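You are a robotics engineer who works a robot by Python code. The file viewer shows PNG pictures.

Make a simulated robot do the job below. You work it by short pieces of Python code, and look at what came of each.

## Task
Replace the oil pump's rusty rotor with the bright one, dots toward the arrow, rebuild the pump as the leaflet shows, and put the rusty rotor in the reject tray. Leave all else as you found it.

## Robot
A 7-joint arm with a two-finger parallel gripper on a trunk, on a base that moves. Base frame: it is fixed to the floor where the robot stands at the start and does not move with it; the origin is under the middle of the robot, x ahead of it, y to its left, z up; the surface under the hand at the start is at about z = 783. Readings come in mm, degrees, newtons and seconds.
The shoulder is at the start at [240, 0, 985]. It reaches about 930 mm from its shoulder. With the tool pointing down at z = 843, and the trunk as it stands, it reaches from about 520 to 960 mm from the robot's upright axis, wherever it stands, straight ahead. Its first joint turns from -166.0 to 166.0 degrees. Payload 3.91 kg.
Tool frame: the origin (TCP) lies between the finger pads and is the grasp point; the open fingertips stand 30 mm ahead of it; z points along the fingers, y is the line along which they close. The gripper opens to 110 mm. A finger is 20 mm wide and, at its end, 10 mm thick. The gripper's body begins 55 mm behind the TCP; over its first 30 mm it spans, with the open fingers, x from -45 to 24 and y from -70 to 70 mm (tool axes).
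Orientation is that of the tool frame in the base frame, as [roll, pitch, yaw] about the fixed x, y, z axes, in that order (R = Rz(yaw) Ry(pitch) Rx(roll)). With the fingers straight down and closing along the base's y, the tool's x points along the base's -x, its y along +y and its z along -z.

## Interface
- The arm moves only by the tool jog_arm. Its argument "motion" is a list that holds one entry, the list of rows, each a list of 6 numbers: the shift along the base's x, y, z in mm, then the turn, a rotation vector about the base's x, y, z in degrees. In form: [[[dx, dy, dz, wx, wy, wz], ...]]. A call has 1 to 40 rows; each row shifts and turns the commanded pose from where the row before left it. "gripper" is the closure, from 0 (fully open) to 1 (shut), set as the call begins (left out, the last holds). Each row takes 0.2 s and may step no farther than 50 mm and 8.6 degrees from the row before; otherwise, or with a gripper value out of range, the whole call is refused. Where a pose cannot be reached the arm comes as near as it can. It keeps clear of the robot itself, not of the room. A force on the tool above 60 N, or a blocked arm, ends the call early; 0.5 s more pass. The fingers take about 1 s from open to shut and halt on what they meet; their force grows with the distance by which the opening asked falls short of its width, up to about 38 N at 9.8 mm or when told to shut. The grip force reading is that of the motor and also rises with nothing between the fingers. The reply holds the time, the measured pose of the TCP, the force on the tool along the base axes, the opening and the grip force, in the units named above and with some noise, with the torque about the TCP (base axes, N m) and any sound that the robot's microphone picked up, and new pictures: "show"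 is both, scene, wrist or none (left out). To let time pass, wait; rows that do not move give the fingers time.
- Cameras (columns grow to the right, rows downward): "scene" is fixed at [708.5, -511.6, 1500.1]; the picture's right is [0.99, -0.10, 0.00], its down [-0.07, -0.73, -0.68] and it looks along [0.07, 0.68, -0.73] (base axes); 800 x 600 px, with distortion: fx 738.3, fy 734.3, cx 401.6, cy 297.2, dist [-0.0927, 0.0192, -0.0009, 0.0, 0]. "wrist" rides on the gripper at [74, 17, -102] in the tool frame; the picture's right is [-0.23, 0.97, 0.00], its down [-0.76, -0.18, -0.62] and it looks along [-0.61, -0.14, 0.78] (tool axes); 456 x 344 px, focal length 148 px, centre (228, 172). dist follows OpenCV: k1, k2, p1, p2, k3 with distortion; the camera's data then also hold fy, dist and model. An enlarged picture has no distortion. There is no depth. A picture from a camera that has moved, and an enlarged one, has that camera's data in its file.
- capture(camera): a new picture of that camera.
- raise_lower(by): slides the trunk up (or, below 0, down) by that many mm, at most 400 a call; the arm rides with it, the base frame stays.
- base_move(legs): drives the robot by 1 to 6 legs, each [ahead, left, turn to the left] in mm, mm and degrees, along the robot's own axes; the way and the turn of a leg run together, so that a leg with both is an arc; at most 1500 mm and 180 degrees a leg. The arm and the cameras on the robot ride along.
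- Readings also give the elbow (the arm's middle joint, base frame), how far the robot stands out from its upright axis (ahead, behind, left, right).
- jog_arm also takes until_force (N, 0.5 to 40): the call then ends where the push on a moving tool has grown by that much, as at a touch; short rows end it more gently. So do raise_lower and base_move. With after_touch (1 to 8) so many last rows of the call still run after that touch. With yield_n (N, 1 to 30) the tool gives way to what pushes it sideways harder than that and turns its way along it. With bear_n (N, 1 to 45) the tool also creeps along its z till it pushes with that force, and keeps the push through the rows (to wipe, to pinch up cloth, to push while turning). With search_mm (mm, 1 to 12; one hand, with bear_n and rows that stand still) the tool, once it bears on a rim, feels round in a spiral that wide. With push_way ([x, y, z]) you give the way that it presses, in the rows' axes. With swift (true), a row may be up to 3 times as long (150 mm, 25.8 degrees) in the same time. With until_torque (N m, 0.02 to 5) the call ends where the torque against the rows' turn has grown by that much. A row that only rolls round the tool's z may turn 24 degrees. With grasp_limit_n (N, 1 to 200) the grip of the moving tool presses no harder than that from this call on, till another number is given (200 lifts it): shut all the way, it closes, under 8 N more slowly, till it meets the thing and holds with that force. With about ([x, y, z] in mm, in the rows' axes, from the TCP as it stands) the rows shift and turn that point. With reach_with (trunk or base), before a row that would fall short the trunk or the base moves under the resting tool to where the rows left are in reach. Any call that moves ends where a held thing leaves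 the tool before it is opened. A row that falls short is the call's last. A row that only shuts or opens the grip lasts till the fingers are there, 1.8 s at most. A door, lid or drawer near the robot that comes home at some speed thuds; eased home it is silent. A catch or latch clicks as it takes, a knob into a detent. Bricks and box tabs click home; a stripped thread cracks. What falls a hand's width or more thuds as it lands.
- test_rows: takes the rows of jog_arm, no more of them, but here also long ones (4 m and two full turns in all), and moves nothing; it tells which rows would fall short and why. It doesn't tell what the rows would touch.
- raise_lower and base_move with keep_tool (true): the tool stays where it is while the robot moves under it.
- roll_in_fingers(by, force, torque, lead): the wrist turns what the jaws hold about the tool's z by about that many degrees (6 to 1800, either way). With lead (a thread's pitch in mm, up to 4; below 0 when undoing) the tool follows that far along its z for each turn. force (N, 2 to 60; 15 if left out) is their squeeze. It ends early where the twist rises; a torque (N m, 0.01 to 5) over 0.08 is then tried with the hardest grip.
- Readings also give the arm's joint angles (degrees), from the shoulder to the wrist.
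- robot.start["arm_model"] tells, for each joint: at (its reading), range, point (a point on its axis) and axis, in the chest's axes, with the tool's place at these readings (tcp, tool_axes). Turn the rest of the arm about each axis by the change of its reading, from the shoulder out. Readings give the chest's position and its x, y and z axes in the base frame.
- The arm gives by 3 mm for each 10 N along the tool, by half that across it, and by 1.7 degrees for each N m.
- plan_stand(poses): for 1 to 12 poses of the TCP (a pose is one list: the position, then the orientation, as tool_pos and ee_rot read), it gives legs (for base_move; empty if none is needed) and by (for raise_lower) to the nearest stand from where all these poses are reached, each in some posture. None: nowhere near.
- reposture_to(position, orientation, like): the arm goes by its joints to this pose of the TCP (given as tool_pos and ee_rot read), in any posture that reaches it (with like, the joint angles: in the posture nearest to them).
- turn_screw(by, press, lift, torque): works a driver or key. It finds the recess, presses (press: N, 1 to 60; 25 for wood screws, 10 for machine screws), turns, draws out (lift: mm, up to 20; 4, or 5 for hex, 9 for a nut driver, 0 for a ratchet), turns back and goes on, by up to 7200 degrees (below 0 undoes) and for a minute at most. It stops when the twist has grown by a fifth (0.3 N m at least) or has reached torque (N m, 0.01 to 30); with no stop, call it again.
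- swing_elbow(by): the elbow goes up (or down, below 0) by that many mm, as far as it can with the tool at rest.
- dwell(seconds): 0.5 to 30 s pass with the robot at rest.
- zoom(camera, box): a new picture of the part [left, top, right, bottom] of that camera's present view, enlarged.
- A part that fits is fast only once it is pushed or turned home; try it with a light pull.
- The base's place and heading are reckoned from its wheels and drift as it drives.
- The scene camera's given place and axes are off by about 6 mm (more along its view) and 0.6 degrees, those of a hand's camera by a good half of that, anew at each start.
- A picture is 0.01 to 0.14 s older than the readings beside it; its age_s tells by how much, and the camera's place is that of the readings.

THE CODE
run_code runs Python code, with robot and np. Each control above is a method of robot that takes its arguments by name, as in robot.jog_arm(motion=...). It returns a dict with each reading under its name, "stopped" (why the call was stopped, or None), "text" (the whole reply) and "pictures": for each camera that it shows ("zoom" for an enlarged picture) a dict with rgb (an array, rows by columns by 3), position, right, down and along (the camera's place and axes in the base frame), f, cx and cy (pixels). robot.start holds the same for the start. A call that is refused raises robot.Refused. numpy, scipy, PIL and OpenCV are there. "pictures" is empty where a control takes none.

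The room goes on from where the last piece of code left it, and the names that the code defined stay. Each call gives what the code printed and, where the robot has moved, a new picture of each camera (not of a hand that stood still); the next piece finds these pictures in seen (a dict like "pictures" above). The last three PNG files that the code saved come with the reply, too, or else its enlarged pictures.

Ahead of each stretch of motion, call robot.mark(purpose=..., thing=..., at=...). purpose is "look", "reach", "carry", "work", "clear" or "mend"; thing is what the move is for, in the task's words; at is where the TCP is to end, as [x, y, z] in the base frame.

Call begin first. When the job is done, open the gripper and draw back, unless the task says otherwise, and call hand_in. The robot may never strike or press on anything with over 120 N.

Request:
begin()

```text
The code runs in /workdir/runs/start0.
time_s: 0.0
tool_pos: [493.2, 256.3, 1037.6]
ee_rot: [-180.0, 0.0, -180.0]
contact_force: [0.4, -0.1, 0.2]
torque: [0.02, 0.0, 0.02]
gripper_width: 110.0
grip_force: 0.1
joint angles: [19.8, 111.4, -60.6, 115.8, -56.9, 104.6, -74.0]
elbow: [560.4, -82.9, 1132.8]
trunk travel left (down, up): [-500.0, 182.0]
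robot x, y, heading: [1.8, -2.0, -0.1]
stands out: [633.0, 340.0, 340.0, 340.0]
chest position: [140.2, 0.2, 984.6]
chest axes: [[1.0, 0.0, 0.0], [0.0, 1.0, 0.0], [0.0, 0.0, 1.0]]
at 0 s; pictures: scene, wrist
```

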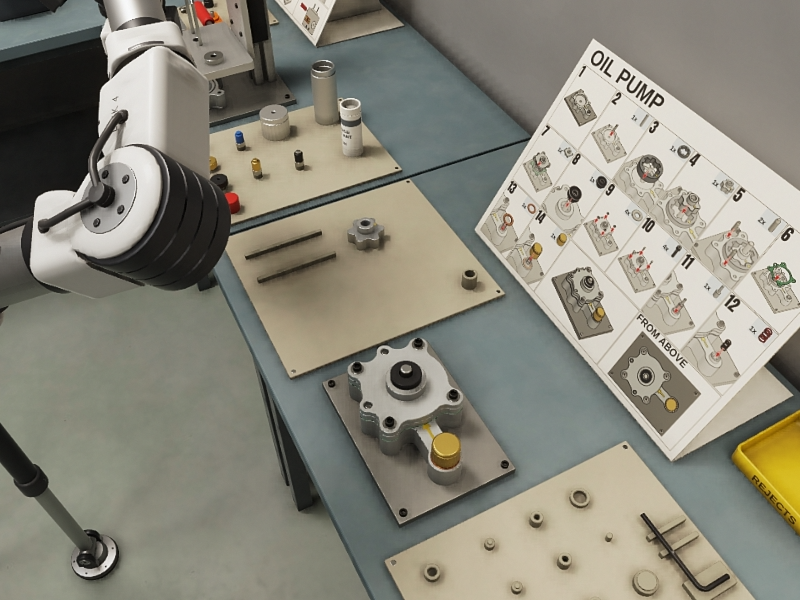

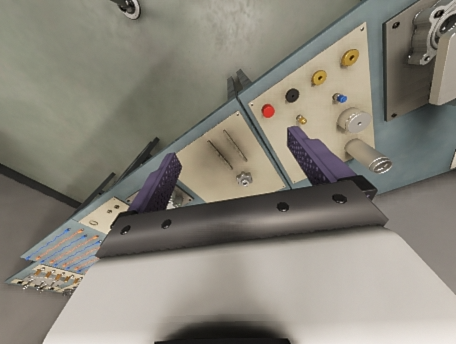

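```python
from PIL import Image
import cv2, json
print(robot.start.keys())
print(robot.start['arm_model'])
sc=robot.start['pictures']['scene']
print({k:v for k,v in sc.items() if k!='rgb'})
def Z(box,name,cam='scene'):
    r=robot.zoom(camera=cam,box=box)
    p=r['pictures']['zoom']
    Image.fromarray(p['rgb']).save(name)
    print(name,p['rgb'].shape,{k:v for k,v in p.items() if k!='rgb'})
    return p
z1=Z([470,30,800,470],'a.png')
z2=Z([310,320,530,530],'b.png')
z3=Z([380,420,800,600],'c.png')
```

```text
dict_keys(['stopped', 'text', 'time_s', 'tool_pos', 'ee_rot', 'contact_force', 'torque', 'gripper_width', 'grip_force', 'joint angles', 'elbow', 'trunk travel left (down, up)', 'robot x, y, heading', 'stands out', 'chest position', 'chest axes', 'pictures', 'arm_model'])
{'at': [19.84, 111.41, -60.59, 115.83, -56.95, 104.62, -73.96], 'range': [[-164.0, 164.0], [-66.0, 124.0], [-147.0, 147.0], [2.0, 147.0], [-164.0, 164.0], [-115.0, 115.0], [-172.0, 172.0]], 'point': [[100.0, 0.0, 100.0], [100.0, 0.0, 0.0], [194.6, -34.1, 39.4], [419.8, -82.7, 147.5], [418.7, 28.0, 195.2], [353.3, 255.6, 257.0], [353.3, 255.6, 187.0]], 'axis': [[0.0, 0.0, -1.0], [-0.3393, -0.9407, 0.0], [0.8758, -0.3159, 0.365], [-0.4657, -0.3541, 0.811], [-0.2674, 0.9299, 0.2524], [-0.9611, -0.2763, 0.0], [0.0, 0.0, -1.0]], 'slides': [False, False, False, False, False, False, False], 'tcp': [353.3, 255.6, 52.0], 'tool_axes': [[-1.0, -0.0001, 0.0], [-0.0001, 1.0, 0.0], [0.0, 0.0, -1.0]]}
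{'position': array([ 708.5, -511.6, 1500.1]), 'right': array([ 0.995 , -0.0996,  0.    ]), 'down': array([-0.0728, -0.7266, -0.6832]), 'along': array([ 0.0681,  0.6798, -0.7302]), 'f': 738.3, 'cx': 401.6, 'cy': 297.2, 'fy': 734.3, 'dist': array([-0.0927,  0.0192, -0.0009,  0.    ,  0.    ]), 'model': 'radial', 'age_s': 0.045}
a.png (602, 800, 3) {'position': array([ 708.5, -511.6, 1500.1]), 'right': array([ 0.995 , -0.0996,  0.    ]), 'down': array([-0.0728, -0.7266, -0.6832]), 'along': array([ 0.0681,  0.6798, -0.7302]), 'f': 968.4, 'cx': 242.1, 'cy': 365.7, 'age_s': 0.045}
b.png (602, 800, 3) {'position': array([ 708.5, -511.6, 1500.1]), 'right': array([ 0.995 , -0.0996,  0.    ]), 'down': array([-0.0728, -0.7266, -0.6832]), 'along': array([ 0.0681,  0.6798, -0.7302]), 'f': 2073.3, 'cx': 347.3, 'cy': -64.6, 'age_s': 0.045}
c.png (602, 800, 3) {'position': array([ 708.5, -511.6, 1500.1]), 'right': array([ 0.995 , -0.0996,  0.    ]), 'down': array([-0.0728, -0.7266, -0.6832]), 'along': array([ 0.0681,  0.6798, -0.7302]), 'f': 1348.2, 'cx': 40.0, 'cy': 17.5, 'age_s': 0.045}
at 0 s; pictures: a.png, b.png, c.png
```

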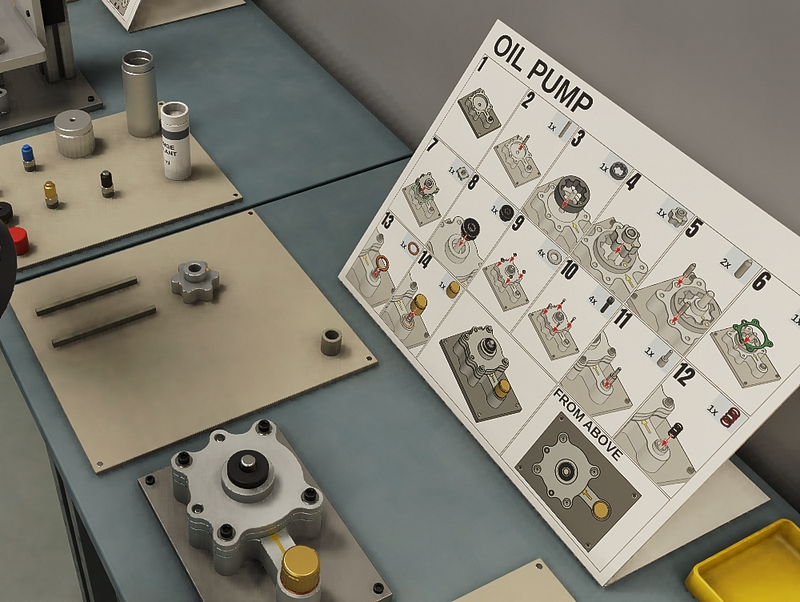

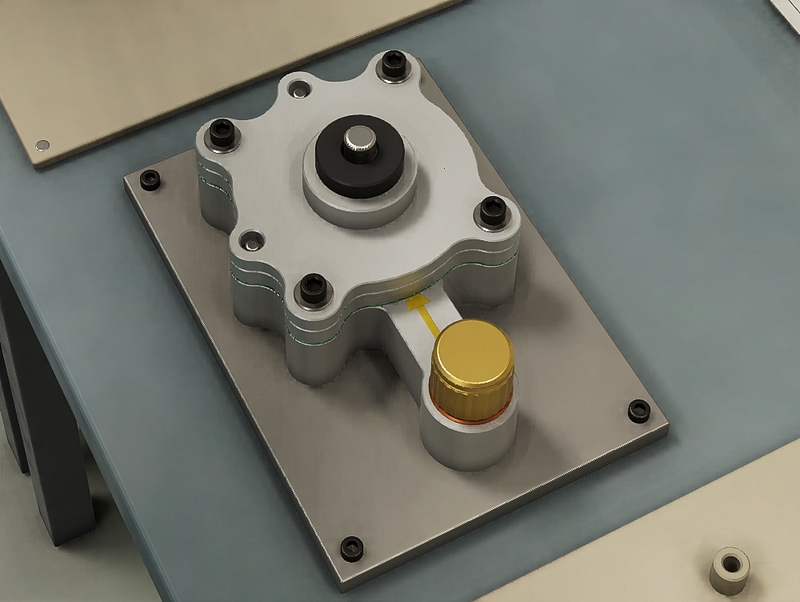

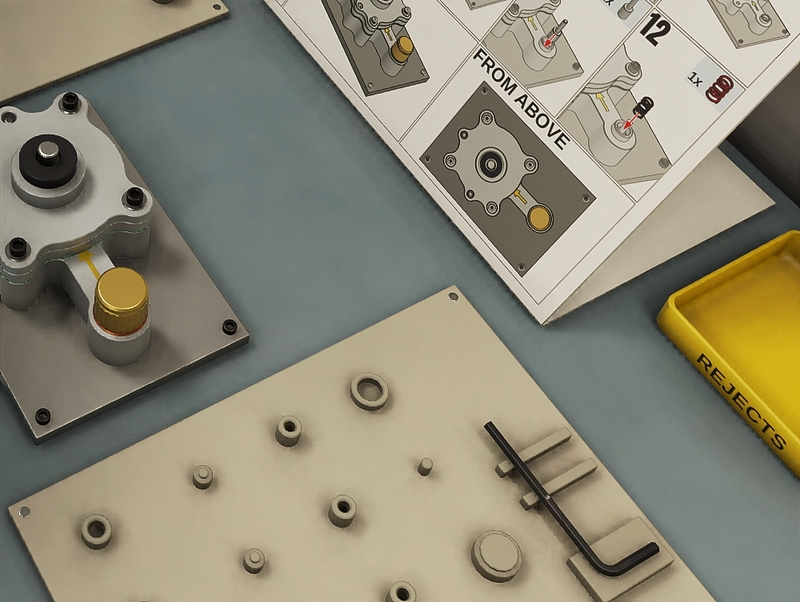

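```python
z1=Z([550,60,690,170],'a.png')
z2=Z([600,130,740,250],'b.png')
z3=Z([680,170,800,330],'c.png')
```

```text
a.png (602, 800, 3) {'position': array([ 708.5, -511.6, 1500.1]), 'right': array([ 0.995 , -0.0996,  0.    ]), 'down': array([-0.0728, -0.7266, -0.6832]), 'along': array([ 0.0681,  0.6798, -0.7302]), 'f': 3854.3, 'cx': -760.4, 'cy': 1273.3, 'age_s': 0.045}
b.png (602, 800, 3) {'position': array([ 708.5, -511.6, 1500.1]), 'right': array([ 0.995 , -0.0996,  0.    ]), 'down': array([-0.0728, -0.7266, -0.6832]), 'along': array([ 0.0681,  0.6798, -0.7302]), 'f': 3574.6, 'cx': -922.7, 'cy': 832.5, 'age_s': 0.045}
c.png (602, 800, 3) {'position': array([ 708.5, -511.6, 1500.1]), 'right': array([ 0.995 , -0.0996,  0.    ]), 'down': array([-0.0728, -0.7266, -0.6832]), 'along': array([ 0.0681,  0.6798, -0.7302]), 'f': 2682.3, 'cx': -745.1, 'cy': 477.6, 'age_s': 0.045}
at 0 s; pictures: a.png, b.png, c.png
```

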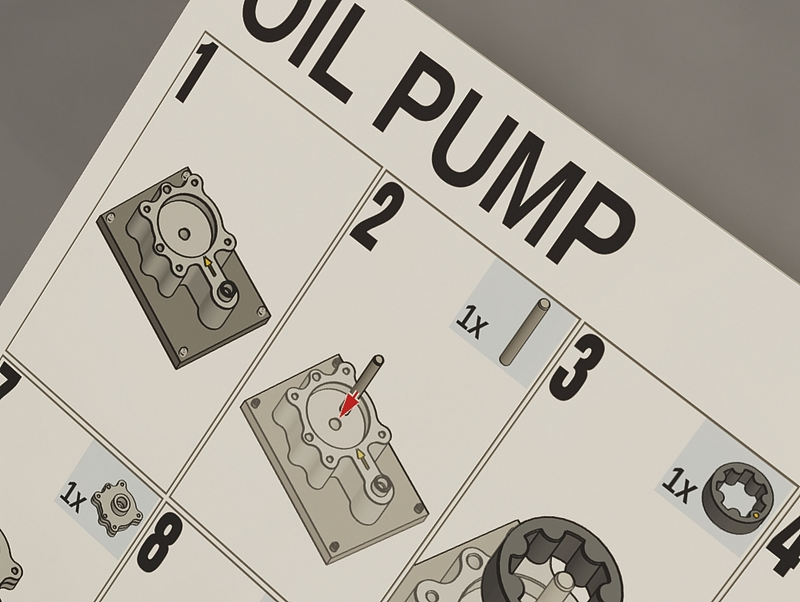

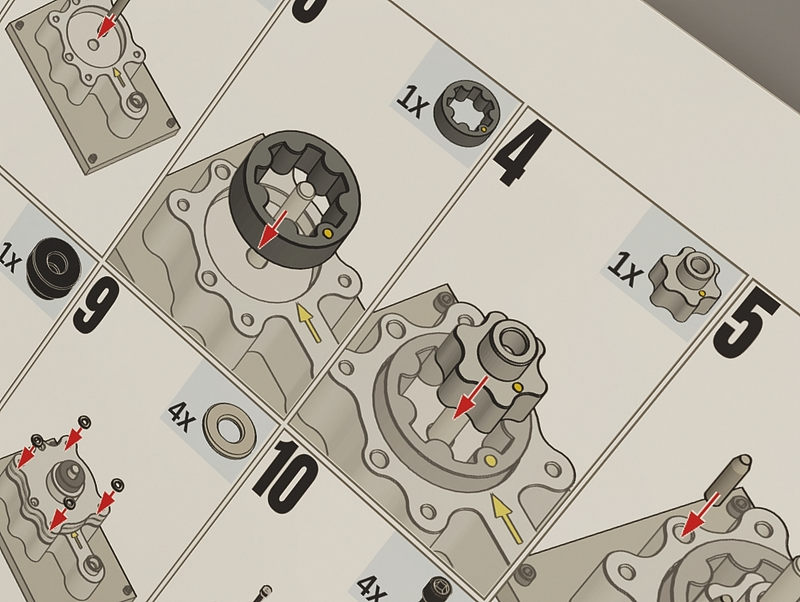

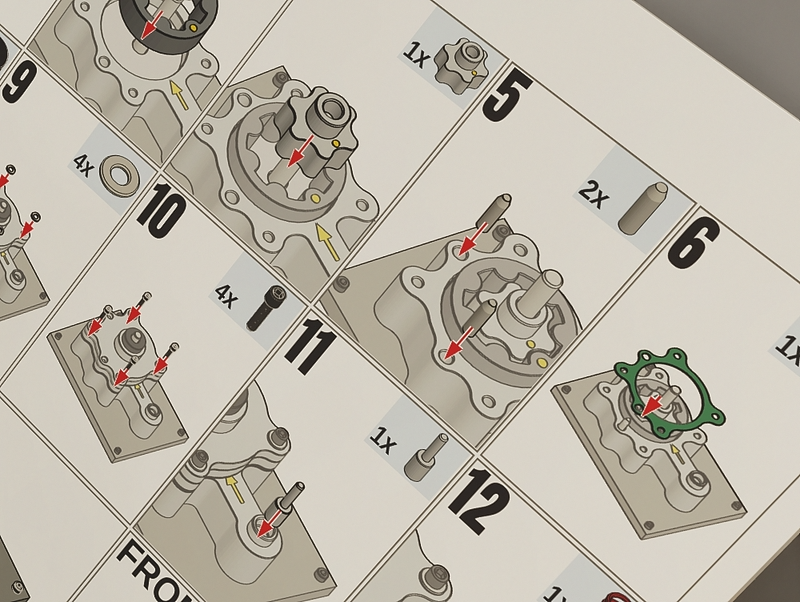

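```python
z1=Z([500,125,630,230],'a.png')
z2=Z([570,190,700,300],'b.png')
z3=Z([475,175,605,290],'c.png')
```

```text
a.png (602, 800, 3) {'position': array([ 708.5, -511.6, 1500.1]), 'right': array([ 0.995 , -0.0996,  0.    ]), 'down': array([-0.0728, -0.7266, -0.6832]), 'along': array([ 0.0681,  0.6798, -0.7302]), 'f': 4125.2, 'cx': -522.4, 'cy': 979.7, 'age_s': 0.045}
b.png (602, 800, 3) {'position': array([ 708.5, -511.6, 1500.1]), 'right': array([ 0.995 , -0.0996,  0.    ]), 'down': array([-0.0728, -0.7266, -0.6832]), 'along': array([ 0.0681,  0.6798, -0.7302]), 'f': 3950.5, 'cx': -864.7, 'cy': 585.6, 'age_s': 0.045}
c.png (602, 800, 3) {'position': array([ 708.5, -511.6, 1500.1]), 'right': array([ 0.995 , -0.0996,  0.    ]), 'down': array([-0.0728, -0.7266, -0.6832]), 'along': array([ 0.0681,  0.6798, -0.7302]), 'f': 3806.6, 'cx': -318.7, 'cy': 638.8, 'age_s': 0.045}
at 0 s; pictures: a.png, b.png, c.png
```

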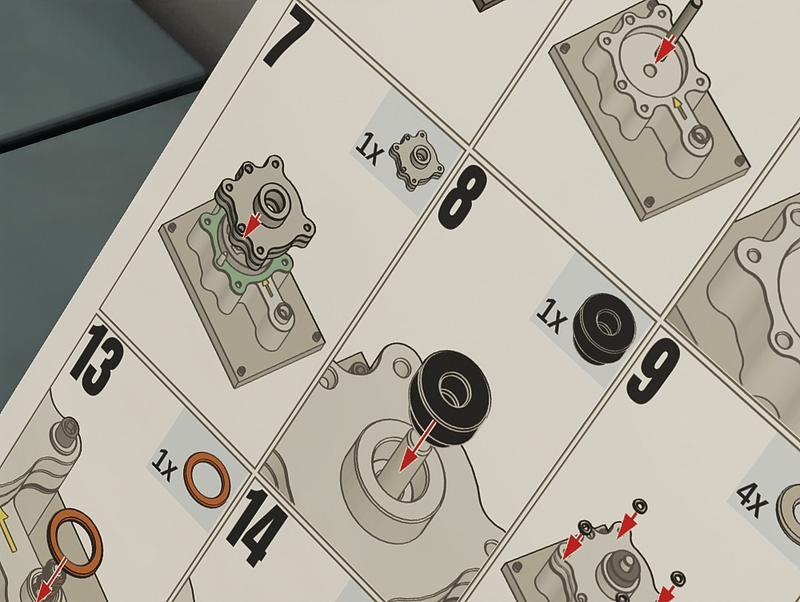

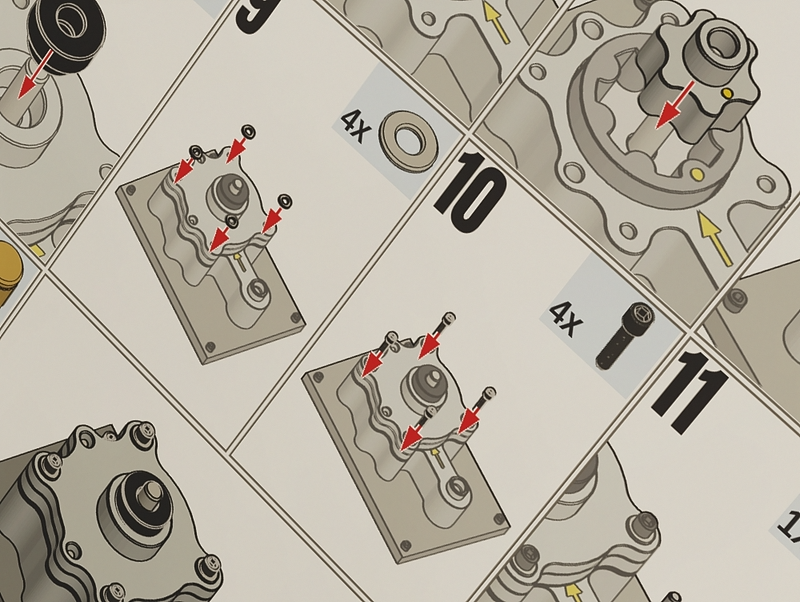

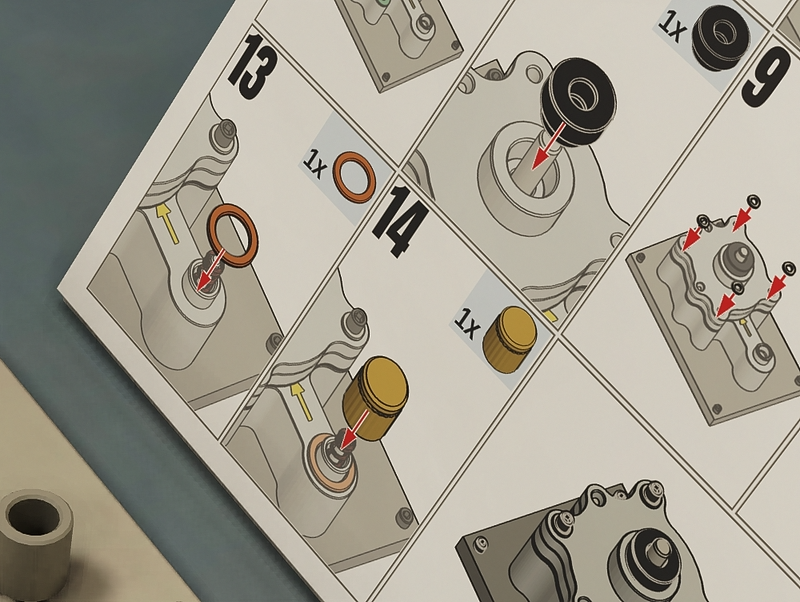

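```python
z1=Z([330,200,410,265],'a.png')
z2=Z([610,490,760,600],'b.png')
z3=Z([410,470,630,600],'c.png')
```

```text
a.png (602, 800, 3) {'position': array([ 708.5, -511.6, 1500.1]), 'right': array([ 0.995 , -0.0996,  0.    ]), 'down': array([-0.0728, -0.7266, -0.6832]), 'along': array([ 0.0681,  0.6798, -0.7302]), 'f': 6782.6, 'cx': 690.9, 'cy': 899.2, 'age_s': 0.045}
b.png (602, 800, 3) {'position': array([ 708.5, -511.6, 1500.1]), 'right': array([ 0.995 , -0.0996,  0.    ]), 'down': array([-0.0728, -0.7266, -0.6832]), 'along': array([ 0.0681,  0.6798, -0.7302]), 'f': 3668.7, 'cx': -1050.7, 'cy': -975.0, 'age_s': 0.045}
c.png (602, 800, 3) {'position': array([ 708.5, -511.6, 1500.1]), 'right': array([ 0.995 , -0.0996,  0.    ]), 'down': array([-0.0728, -0.7266, -0.6832]), 'along': array([ 0.0681,  0.6798, -0.7302]), 'f': 2614.8, 'cx': -29.9, 'cy': -531.1, 'age_s': 0.045}
at 0 s; pictures: a.png, b.png, c.png
```

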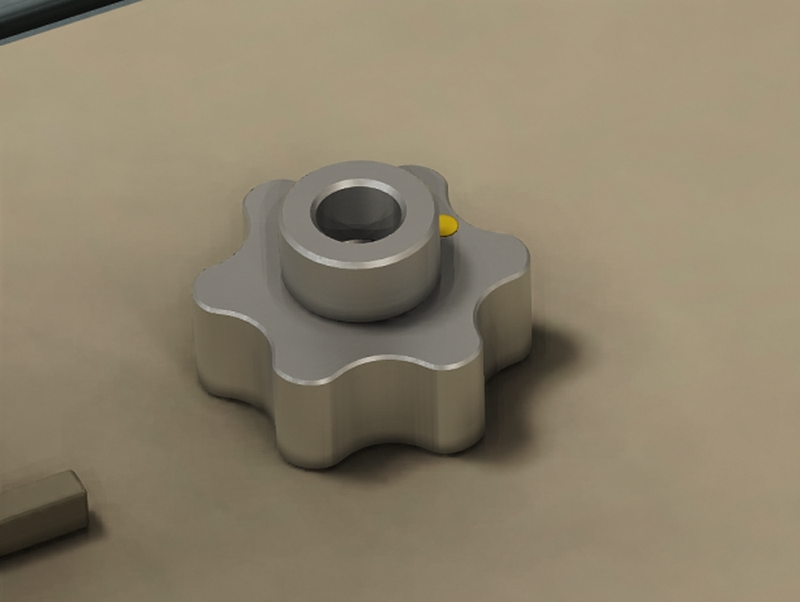

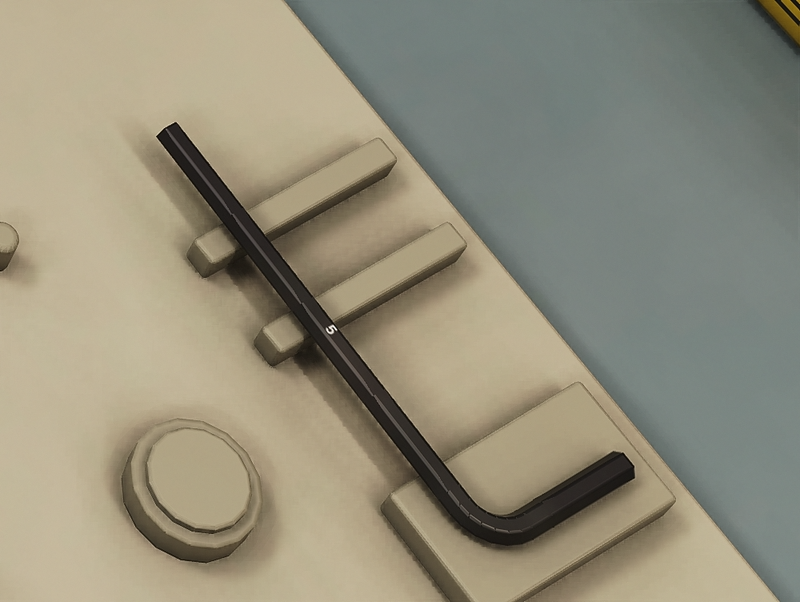

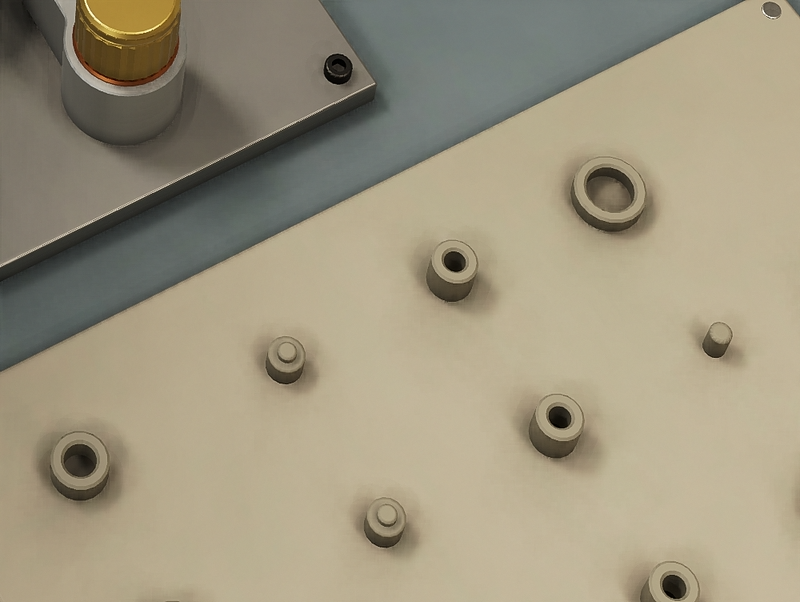

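```python
z1=Z([340,330,473,440],'a.png')
z2=Z([220,170,510,385],'b.png')
z3=Z([595,310,715,450],'c.png')
```

```text
a.png (602, 800, 3) {'position': array([ 708.5, -511.6, 1500.1]), 'right': array([ 0.995 , -0.0996,  0.    ]), 'down': array([-0.0728, -0.7266, -0.6832]), 'along': array([ 0.0681,  0.6798, -0.7302]), 'f': 3989.8, 'cx': 373.3, 'cy': -178.4, 'age_s': 0.045}
b.png (602, 800, 3) {'position': array([ 708.5, -511.6, 1500.1]), 'right': array([ 0.995 , -0.0996,  0.    ]), 'down': array([-0.0728, -0.7266, -0.6832]), 'along': array([ 0.0681,  0.6798, -0.7302]), 'f': 2023.0, 'cx': 501.6, 'cy': 355.3, 'age_s': 0.045}
c.png (602, 800, 3) {'position': array([ 708.5, -511.6, 1500.1]), 'right': array([ 0.995 , -0.0996,  0.    ]), 'down': array([-0.0728, -0.7266, -0.6832]), 'along': array([ 0.0681,  0.6798, -0.7302]), 'f': 3083.0, 'cx': -674.9, 'cy': -54.4, 'age_s': 0.045}
at 0 s; pictures: a.png, b.png, c.png
```

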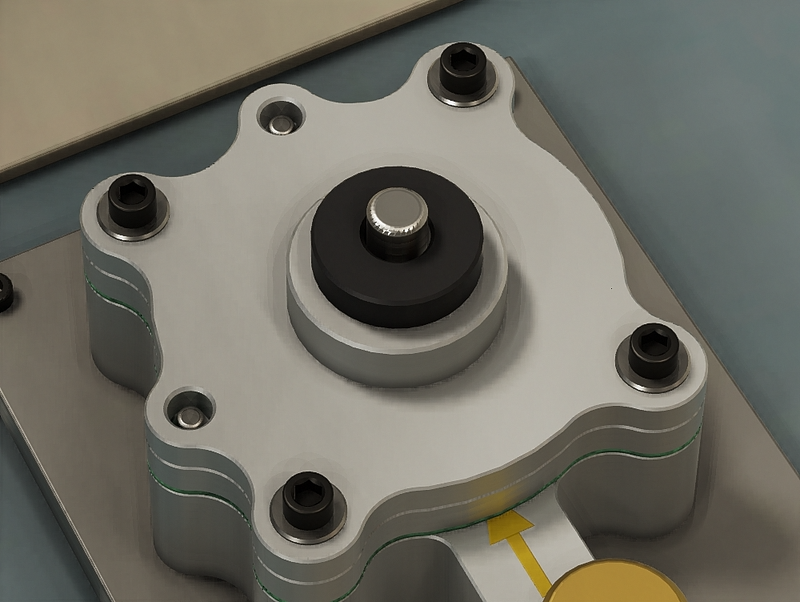

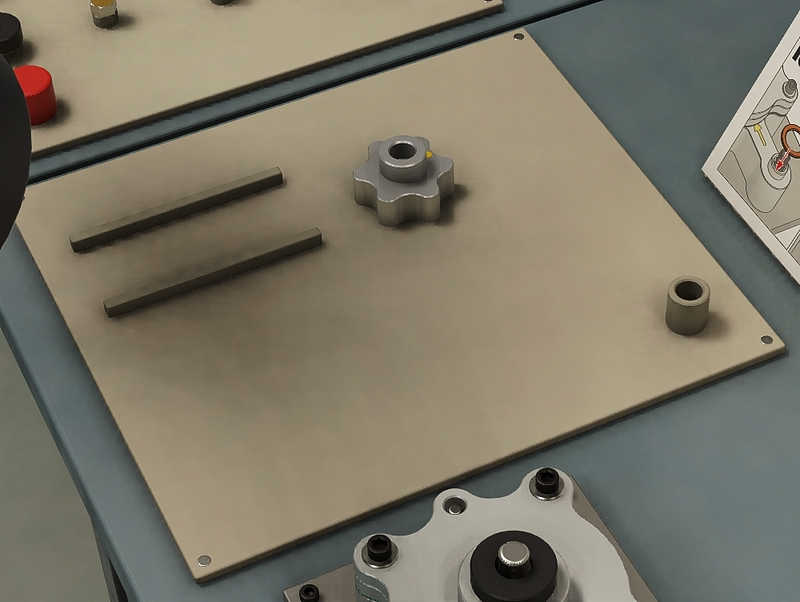

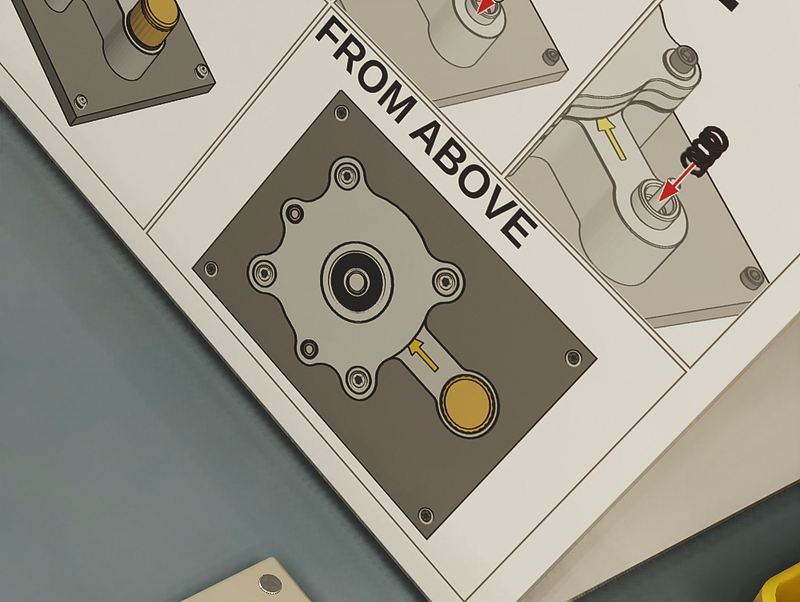

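```python
import time
from scipy.spatial.transform import Rotation as Rot
from scipy.optimize import least_squares
np.set_printoptions(precision=2,suppress=True,linewidth=160)
def ray(p,u,v):
    fx=p['f']; fy=p.get('fy',fx)
    x=(u-p['cx'])/fx; y=(v-p['cy'])/fy
    if 'dist' in p:
        K=np.array([[fx,0,p['cx']],[0,fy,p['cy']],[0,0,1.]])
        x,y=cv2.undistortPoints(np.array([[[u,v]]],float),K,np.array(p['dist'],float))[0,0]
    d=x*np.array(p['right'])+y*np.array(p['down'])+np.array(p['along'])
    return d/np.linalg.norm(d)
def bp(p,u,v,z):
    d=ray(p,u,v); o=np.array(p['position'])
    return o+d*(z-o[2])/d[2]
for n,(u,v,z) in dict(shaft=(405,369,855),s1=(357,367,838),s2=(418,343,838),s3=(454,394,838),s4=(390,422,838),cap=(446,446,845),rotor=(366,222,810),tube=(469,274,803),
   keytip=(642,515,797),keybend=(703,590,797),keyshort=(727,577,797),tray=(733,458,790),trayb=(797,415,810),m1=(291,378,783),m2=(504,294,783),m3=(410,180,783),m4=(386,560,783),m5=(626,442,783),
   pl1=(323,382,790),pl2=(400,522,790),pl3=(515,466,790),leaf1=(672,461,780),leaf2=(474,230,780),edge1=(215,275,780),edge2=(372,598,780)).items():
    print(n,bp(sc,u,v,z))
wr=robot.start['pictures']['wrist']
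print({k:v for k,v in wr.items() if k!='rgb'})
z1=Z([0,170,200,320],'a.png','wrist')
z2=Z([150,90,310,210],'b.png','wrist')
z3=Z([0,0,456,344],'c.png','wrist')
```

```text
shaft [761.56 -19.36 855.  ]
s1 [709.32   1.82 838.  ]
s2 [781.89  30.05 838.  ]
s3 [812.81 -46.23 838.  ]
s4 [739.79 -75.65 838.  ]
cap [ 793.95 -115.32  845.  ]
rotor [737.28 281.9  810.  ]
tube [867.19 170.81 803.  ]
keytip [ 990.83 -191.07  797.  ]
keybend [1026.28 -276.12  797.  ]
keyshort [1054.92 -266.57  797.  ]
tray [1117.62 -133.12  790.  ]
trayb [1203.44  -98.65  810.  ]
m1 [628.83  35.38 783.  ]
m2 [912.29 148.2  783.  ]
m3 [813.69 406.35 783.  ]
m4 [ 723.47 -204.71  783.  ]
m5 [1006.19  -94.63  783.  ]
pl1 [667.68  20.37 790.  ]
pl2 [ 741.25 -168.05  790.  ]
pl3 [ 872.51 -115.15  790.  ]
leaf1 [1052.05 -123.17  780.  ]
leaf2 [894.56 282.94 780.  ]
edge1 [523.09 226.48 780.  ]
edge2 [ 706.52 -241.16  780.  ]
{'position': array([ 419.5,  271.9, 1138.5]), 'right': array([0.23, 0.97, 0.  ]), 'down': array([ 0.76, -0.18,  0.63]), 'along': array([ 0.61, -0.14, -0.78]), 'f': 147.9, 'cx': 228.0, 'cy': 172.0, 'age_s': 0.041}
a.png (344, 456, 3) {'position': array([ 419.5,  271.9, 1138.5]), 'right': array([0.23, 0.97, 0.  ]), 'down': array([ 0.76, -0.18,  0.63]), 'along': array([ 0.61, -0.14, -0.78]), 'f': 337.3, 'cx': 519.8, 'cy': 5.6, 'age_s': 0.041}
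b.png (344, 456, 3) {'position': array([ 419.5,  271.9, 1138.5]), 'right': array([0.23, 0.97, 0.  ]), 'down': array([ 0.76, -0.18,  0.63]), 'along': array([ 0.61, -0.14, -0.78]), 'f': 421.6, 'cx': 222.3, 'cy': 234.7, 'age_s': 0.041}
c.png (344, 456, 3) {'position': array([ 419.5,  271.9, 1138.5]), 'right': array([0.23, 0.97, 0.  ]), 'down': array([ 0.76, -0.18,  0.63]), 'along': array([ 0.61, -0.14, -0.78]), 'f': 147.9, 'cx': 228.0, 'cy': 172.0, 'age_s': 0.041}
at 0 s; pictures: a.png, b.png, c.png
```

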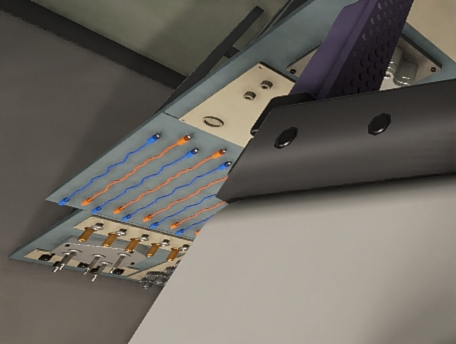

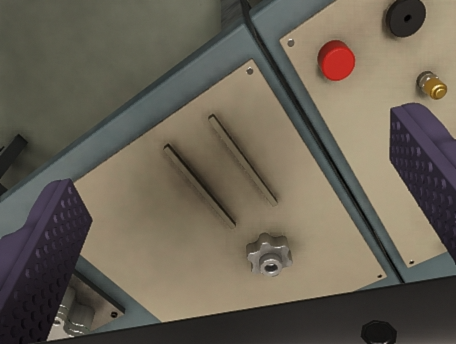

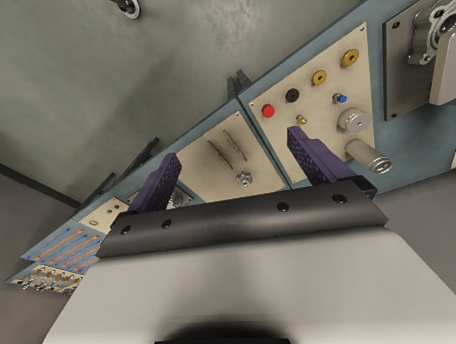

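```python
print('foot',bp(sc,95,555,0),'benchleg',bp(sc,305,505,0),bp(sc,207,288,0))
r=robot.capture(camera='wrist'); print(r['text']); print(r.keys())
z1=Z([680,555,740,600],'a.png')
z2=Z([700,390,800,540],'b.png')
z3=Z([0,380,340,600],'c.png')
for poses in ([[760,-20,870,180,0,180],[737,282,840,180,0,180],[630,200,830,180,0,180],[900,-270,840,180,0,180],[1015,-250,830,180,0,180]],
              [[710,0,870,180,0,180],[737,282,840,180,0,180],[630,200,830,180,0,180],[900,-270,840,180,0,180],[1015,-250,830,180,0,180],[1168,-168,840,180,0,180]]):
    print(robot.plan_stand(poses=poses)['text'])
```

```text
foot [120.16 194.22   0.  ] benchleg [572.11 275.03   0.  ] [303.26 975.42   0.  ]
taken
dict_keys(['stopped', 'text', 'taken', 'pictures'])
a.png (602, 800, 3) {'position': array([ 708.5, -511.6, 1500.1]), 'right': array([ 0.99, -0.1 ,  0.  ]), 'down': array([-0.07, -0.73, -0.68]), 'along': array([ 0.07,  0.68, -0.73]), 'f': 8897.0, 'cx': -3434.7, 'cy': -3205.9, 'age_s': 0.045}
b.png (602, 800, 3) {'position': array([ 708.5, -511.6, 1500.1]), 'right': array([ 0.99, -0.1 ,  0.  ]), 'down': array([-0.07, -0.73, -0.68]), 'along': array([ 0.07,  0.68, -0.73]), 'f': 2795.8, 'cx': -810.3, 'cy': -359.9, 'age_s': 0.045}
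c.png (602, 800, 3) {'position': array([ 708.5, -511.6, 1500.1]), 'right': array([ 0.99, -0.1 ,  0.  ]), 'down': array([-0.07, -0.73, -0.68]), 'along': array([ 0.07,  0.68, -0.73]), 'f': 1650.4, 'cx': 937.9, 'cy': -113.3, 'age_s': 0.045}
legs: [[225.0, -75.0, 0.0]]
by: 0.0
legs: [[375.0, -225.0, 0.0]]
by: -100.0
at 0 s; pictures: scene, wrist, a.png, b.png, c.png
```

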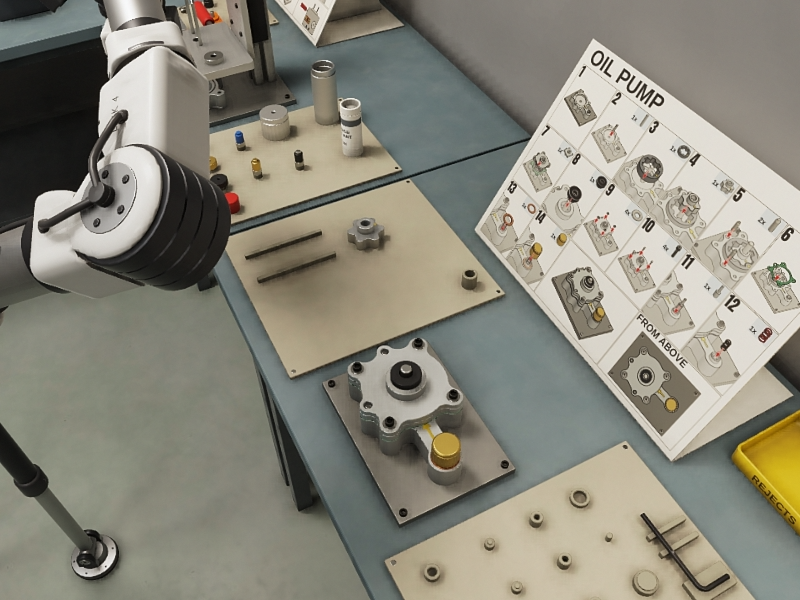

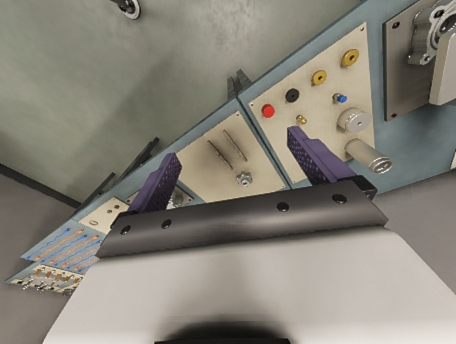

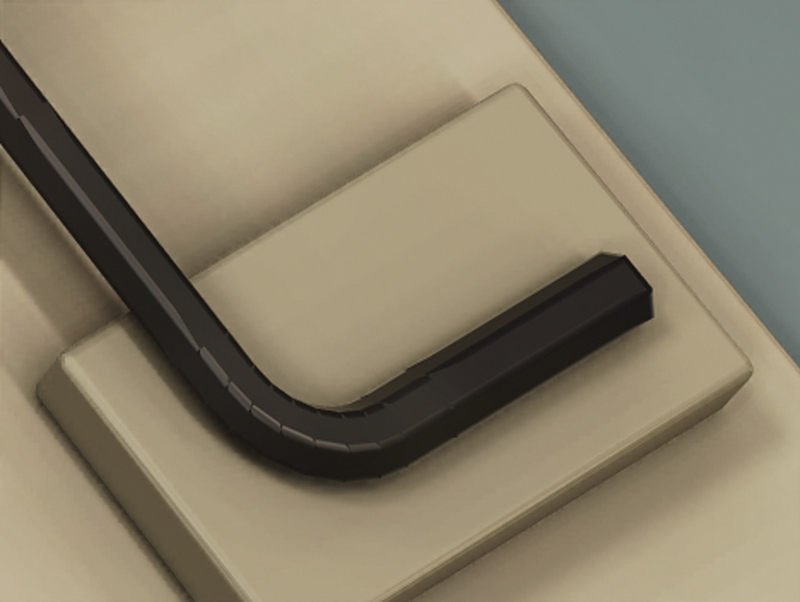

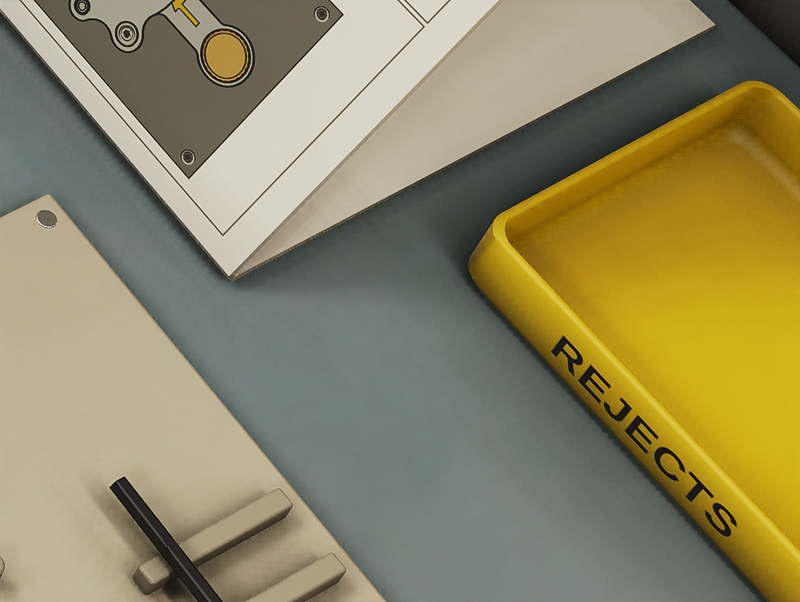

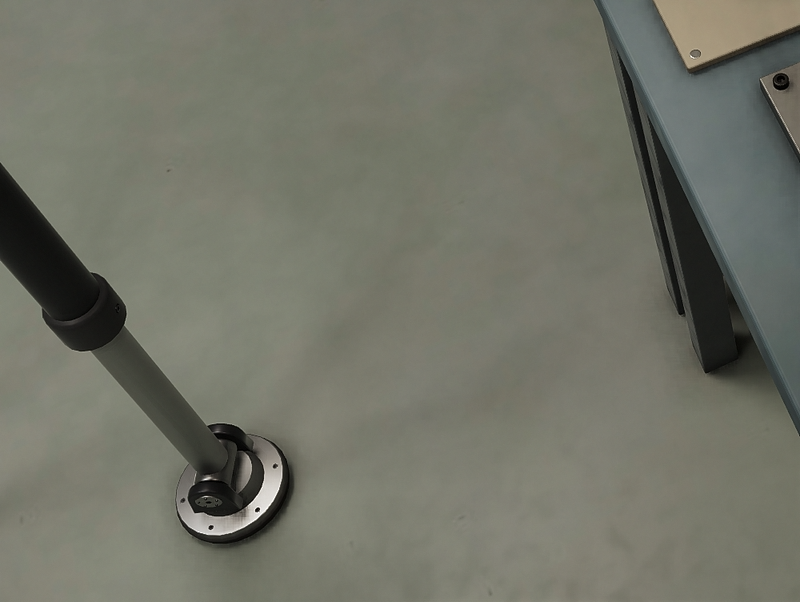

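```python
import pickle
np.set_printoptions(precision=3,suppress=True,linewidth=160)
STATE={'r':robot.start}
def Rof(r): return Rot.from_euler('xyz',r['ee_rot'],degrees=True).as_matrix()
def mosaic(cam,box,scale=5.0):
    """sharp pinhole picture of a box of the camera's view, stitched from enlarged pictures"""
    W,H,f0,cx0,cy0=(800,600,738.3,401.6,297.2) if cam=='scene' else (456,344,147.9,228.,172.)
    l,t,r_,b=box
    tw,th=W/scale,H/scale
    nx=max(1,int(np.ceil((r_-l-4)/(tw*0.9)))); ny=max(1,int(np.ceil((b-t-4)/(th*0.9))))
    if r_-l<=tw: nx=1
    if b-t<=th: ny=1
    xs=np.linspace(l,r_-tw,nx) if nx>1 else [(l+r_-tw)/2]
    ys=np.linspace(t,b-th,ny) if ny>1 else [(t+b-th)/2]
    tiles=[]
    for y in ys:
        for x in xs:
            x=min(max(x,0),W-tw); y_=min(max(y,0),H-th)
            p=robot.zoom(camera=cam,box=[int(round(x)),int(round(y_)),int(round(x+tw)),int(round(y_+th))])['pictures']['zoom']
            tiles.append(p)
    F=f0*scale
    x0=min(-p['cx']/p['f'] for p in tiles); x1=max((p['rgb'].shape[1]-1-p['cx'])/p['f'] for p in tiles)
    y0=min(-p['cy']/p['f'] for p in tiles); y1=max((p['rgb'].shape[0]-1-p['cy'])/p['f'] for p in tiles)
    w=int((x1-x0)*F)+1; h=int((y1-y0)*F)+1; cx=-x0*F; cy=-y0*F
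    acc=np.zeros((h,w,3),np.float32); wt=np.zeros((h,w),np.float32)
    for p in tiles:
        s=F/p['f']; M=np.array([[s,0,cx-s*p['cx']],[0,s,cy-s*p['cy']]])
        hh,ww=p['rgb'].shape[:2]
        m=np.minimum.outer(np.minimum(np.arange(hh)+1,hh-np.arange(hh)),np.minimum(np.arange(ww)+1,ww-np.arange(ww))).astype(np.float32)**2
        im=cv2.warpAffine(p['rgb'].astype(np.float32),M,(w,h),flags=cv2.INTER_CUBIC,borderMode=cv2.BORDER_REPLICATE)
        mm=cv2.warpAffine(m,M,(w,h))
        acc+=im*mm[...,None]; wt+=mm
    out=dict(rgb=np.clip(acc/np.maximum(wt,1e-6)[...,None],0,255).astype(np.uint8),f=F,cx=cx,cy=cy,cam=cam)
    for k in ('right','down','along','position'):
        out[k]=np.mean([np.array(p[k],float) for p in tiles],0)
    out['pos_sd']=np.std([np.array(p['position'],float) for p in tiles],0)
    out['read']={k:v for k,v in STATE['r'].items() if k not in('pictures',)}
    return out
def save(p,name,maxw=1400):
    im=p['rgb'] if isinstance(p,dict) else p
    if im.shape[1]>maxw: im=cv2.resize(im,(maxw,int(im.shape[0]*maxw/im.shape[1])),interpolation=cv2.INTER_AREA)
    Image.fromarray(im).save(name)
t0=time.time()
S0=mosaic('scene',[200,150,800,600],5.0); print(S0['rgb'].shape,time.time()-t0)
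W0=mosaic('wrist',[100,90,340,215],6.0); print(W0['rgb'].shape,W0['pos_sd'],time.time()-t0)
save(S0,'a.png'); save(W0,'b.png')
print({k:v for k,v in W0.items() if k not in('rgb','read')})
```

```text
(2361, 3125, 3) 40.765135526657104
(751, 1439, 3) [0. 0. 0.] 48.3059515953064
{'f': 887.4000000000001, 'cx': 767.7404528556946, 'cy': 492.83338965866847, 'cam': 'wrist', 'right': array([0.227, 0.974, 0.   ]), 'down': array([ 0.76 , -0.177,  0.625]), 'along': array([ 0.609, -0.142, -0.781]), 'position': array([ 419.5,  271.9, 1138.5]), 'pos_sd': array([0., 0., 0.])}
at 0 s; pictures: a.png, b.png
```

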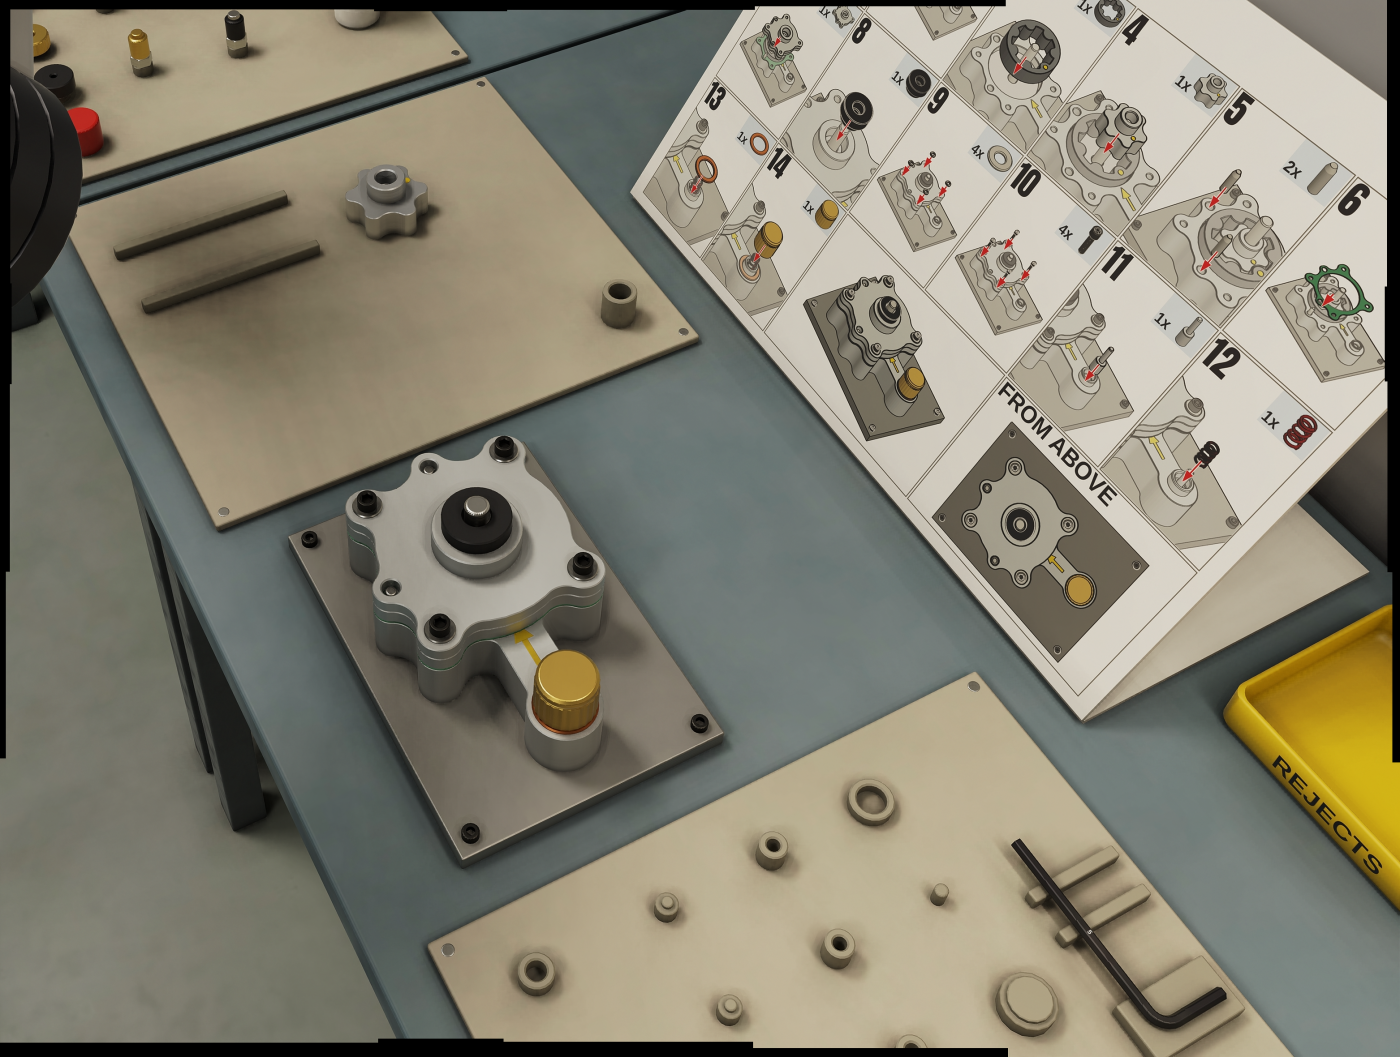

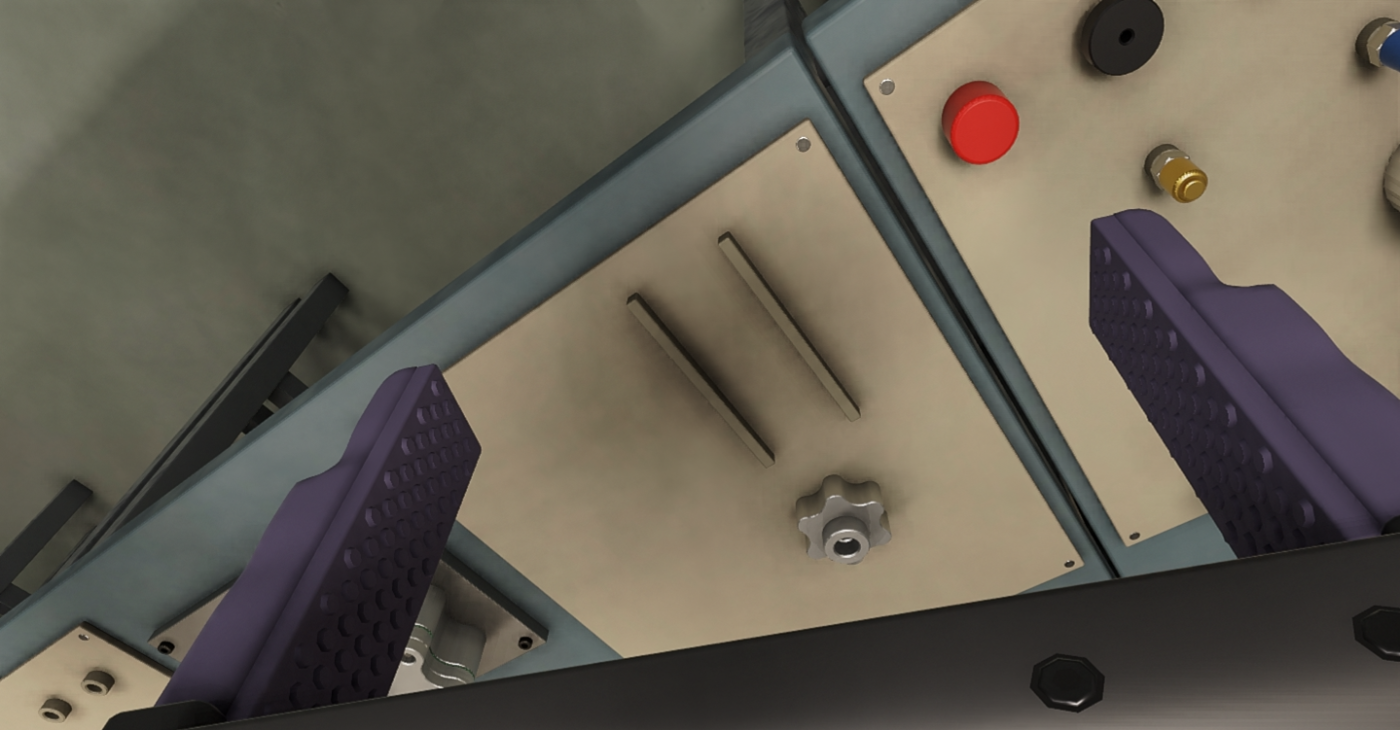

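```python
LOG=[]
def do(name,quiet=False,**kw):
    r=getattr(robot,name)(**kw)
    if 'tool_pos' in r: STATE['r']=r
    LOG.append((name,kw,r['text']))
    if not quiet: print(name,'->',r['text'])
    return r
robot.mark(purpose='reach',thing='oil pump (drive up to the bench)',at=[648,201,1037])
r=do('base_move',legs=[[155,-55,0]])
W1=mosaic('wrist',[60,20,380,215],5.0); save(W1,'a.png')
```

```text
base_move -> time_s: 1.7
tool_pos: [649.0, 200.3, 1036.3]
ee_rot: [-180.0, 0.0, -179.9]
contact_force: [-0.8, -0.4, 0.3]
torque: [-0.01, -0.03, 0.04]
gripper_width: 110.0
grip_force: 0.0
joint angles: [19.8, 111.4, -60.6, 115.8, -56.9, 104.6, -74.0]
elbow: [713.7, -138.5, 1134.4]
trunk travel left (down, up): [-500.0, 182.0]
robot x, y, heading: [156.9, -55.1, 0.2]
stands out: [633.0, 340.0, 340.0, 340.0]
chest position: [297.4, -55.0, 984.7]
chest axes: [[1.0, 0.0014, -0.0004], [-0.0014, 1.0, 0.0001], [0.0004, -0.0001, 1.0]]
at 2 s; pictures: scene, wrist, a.png
```

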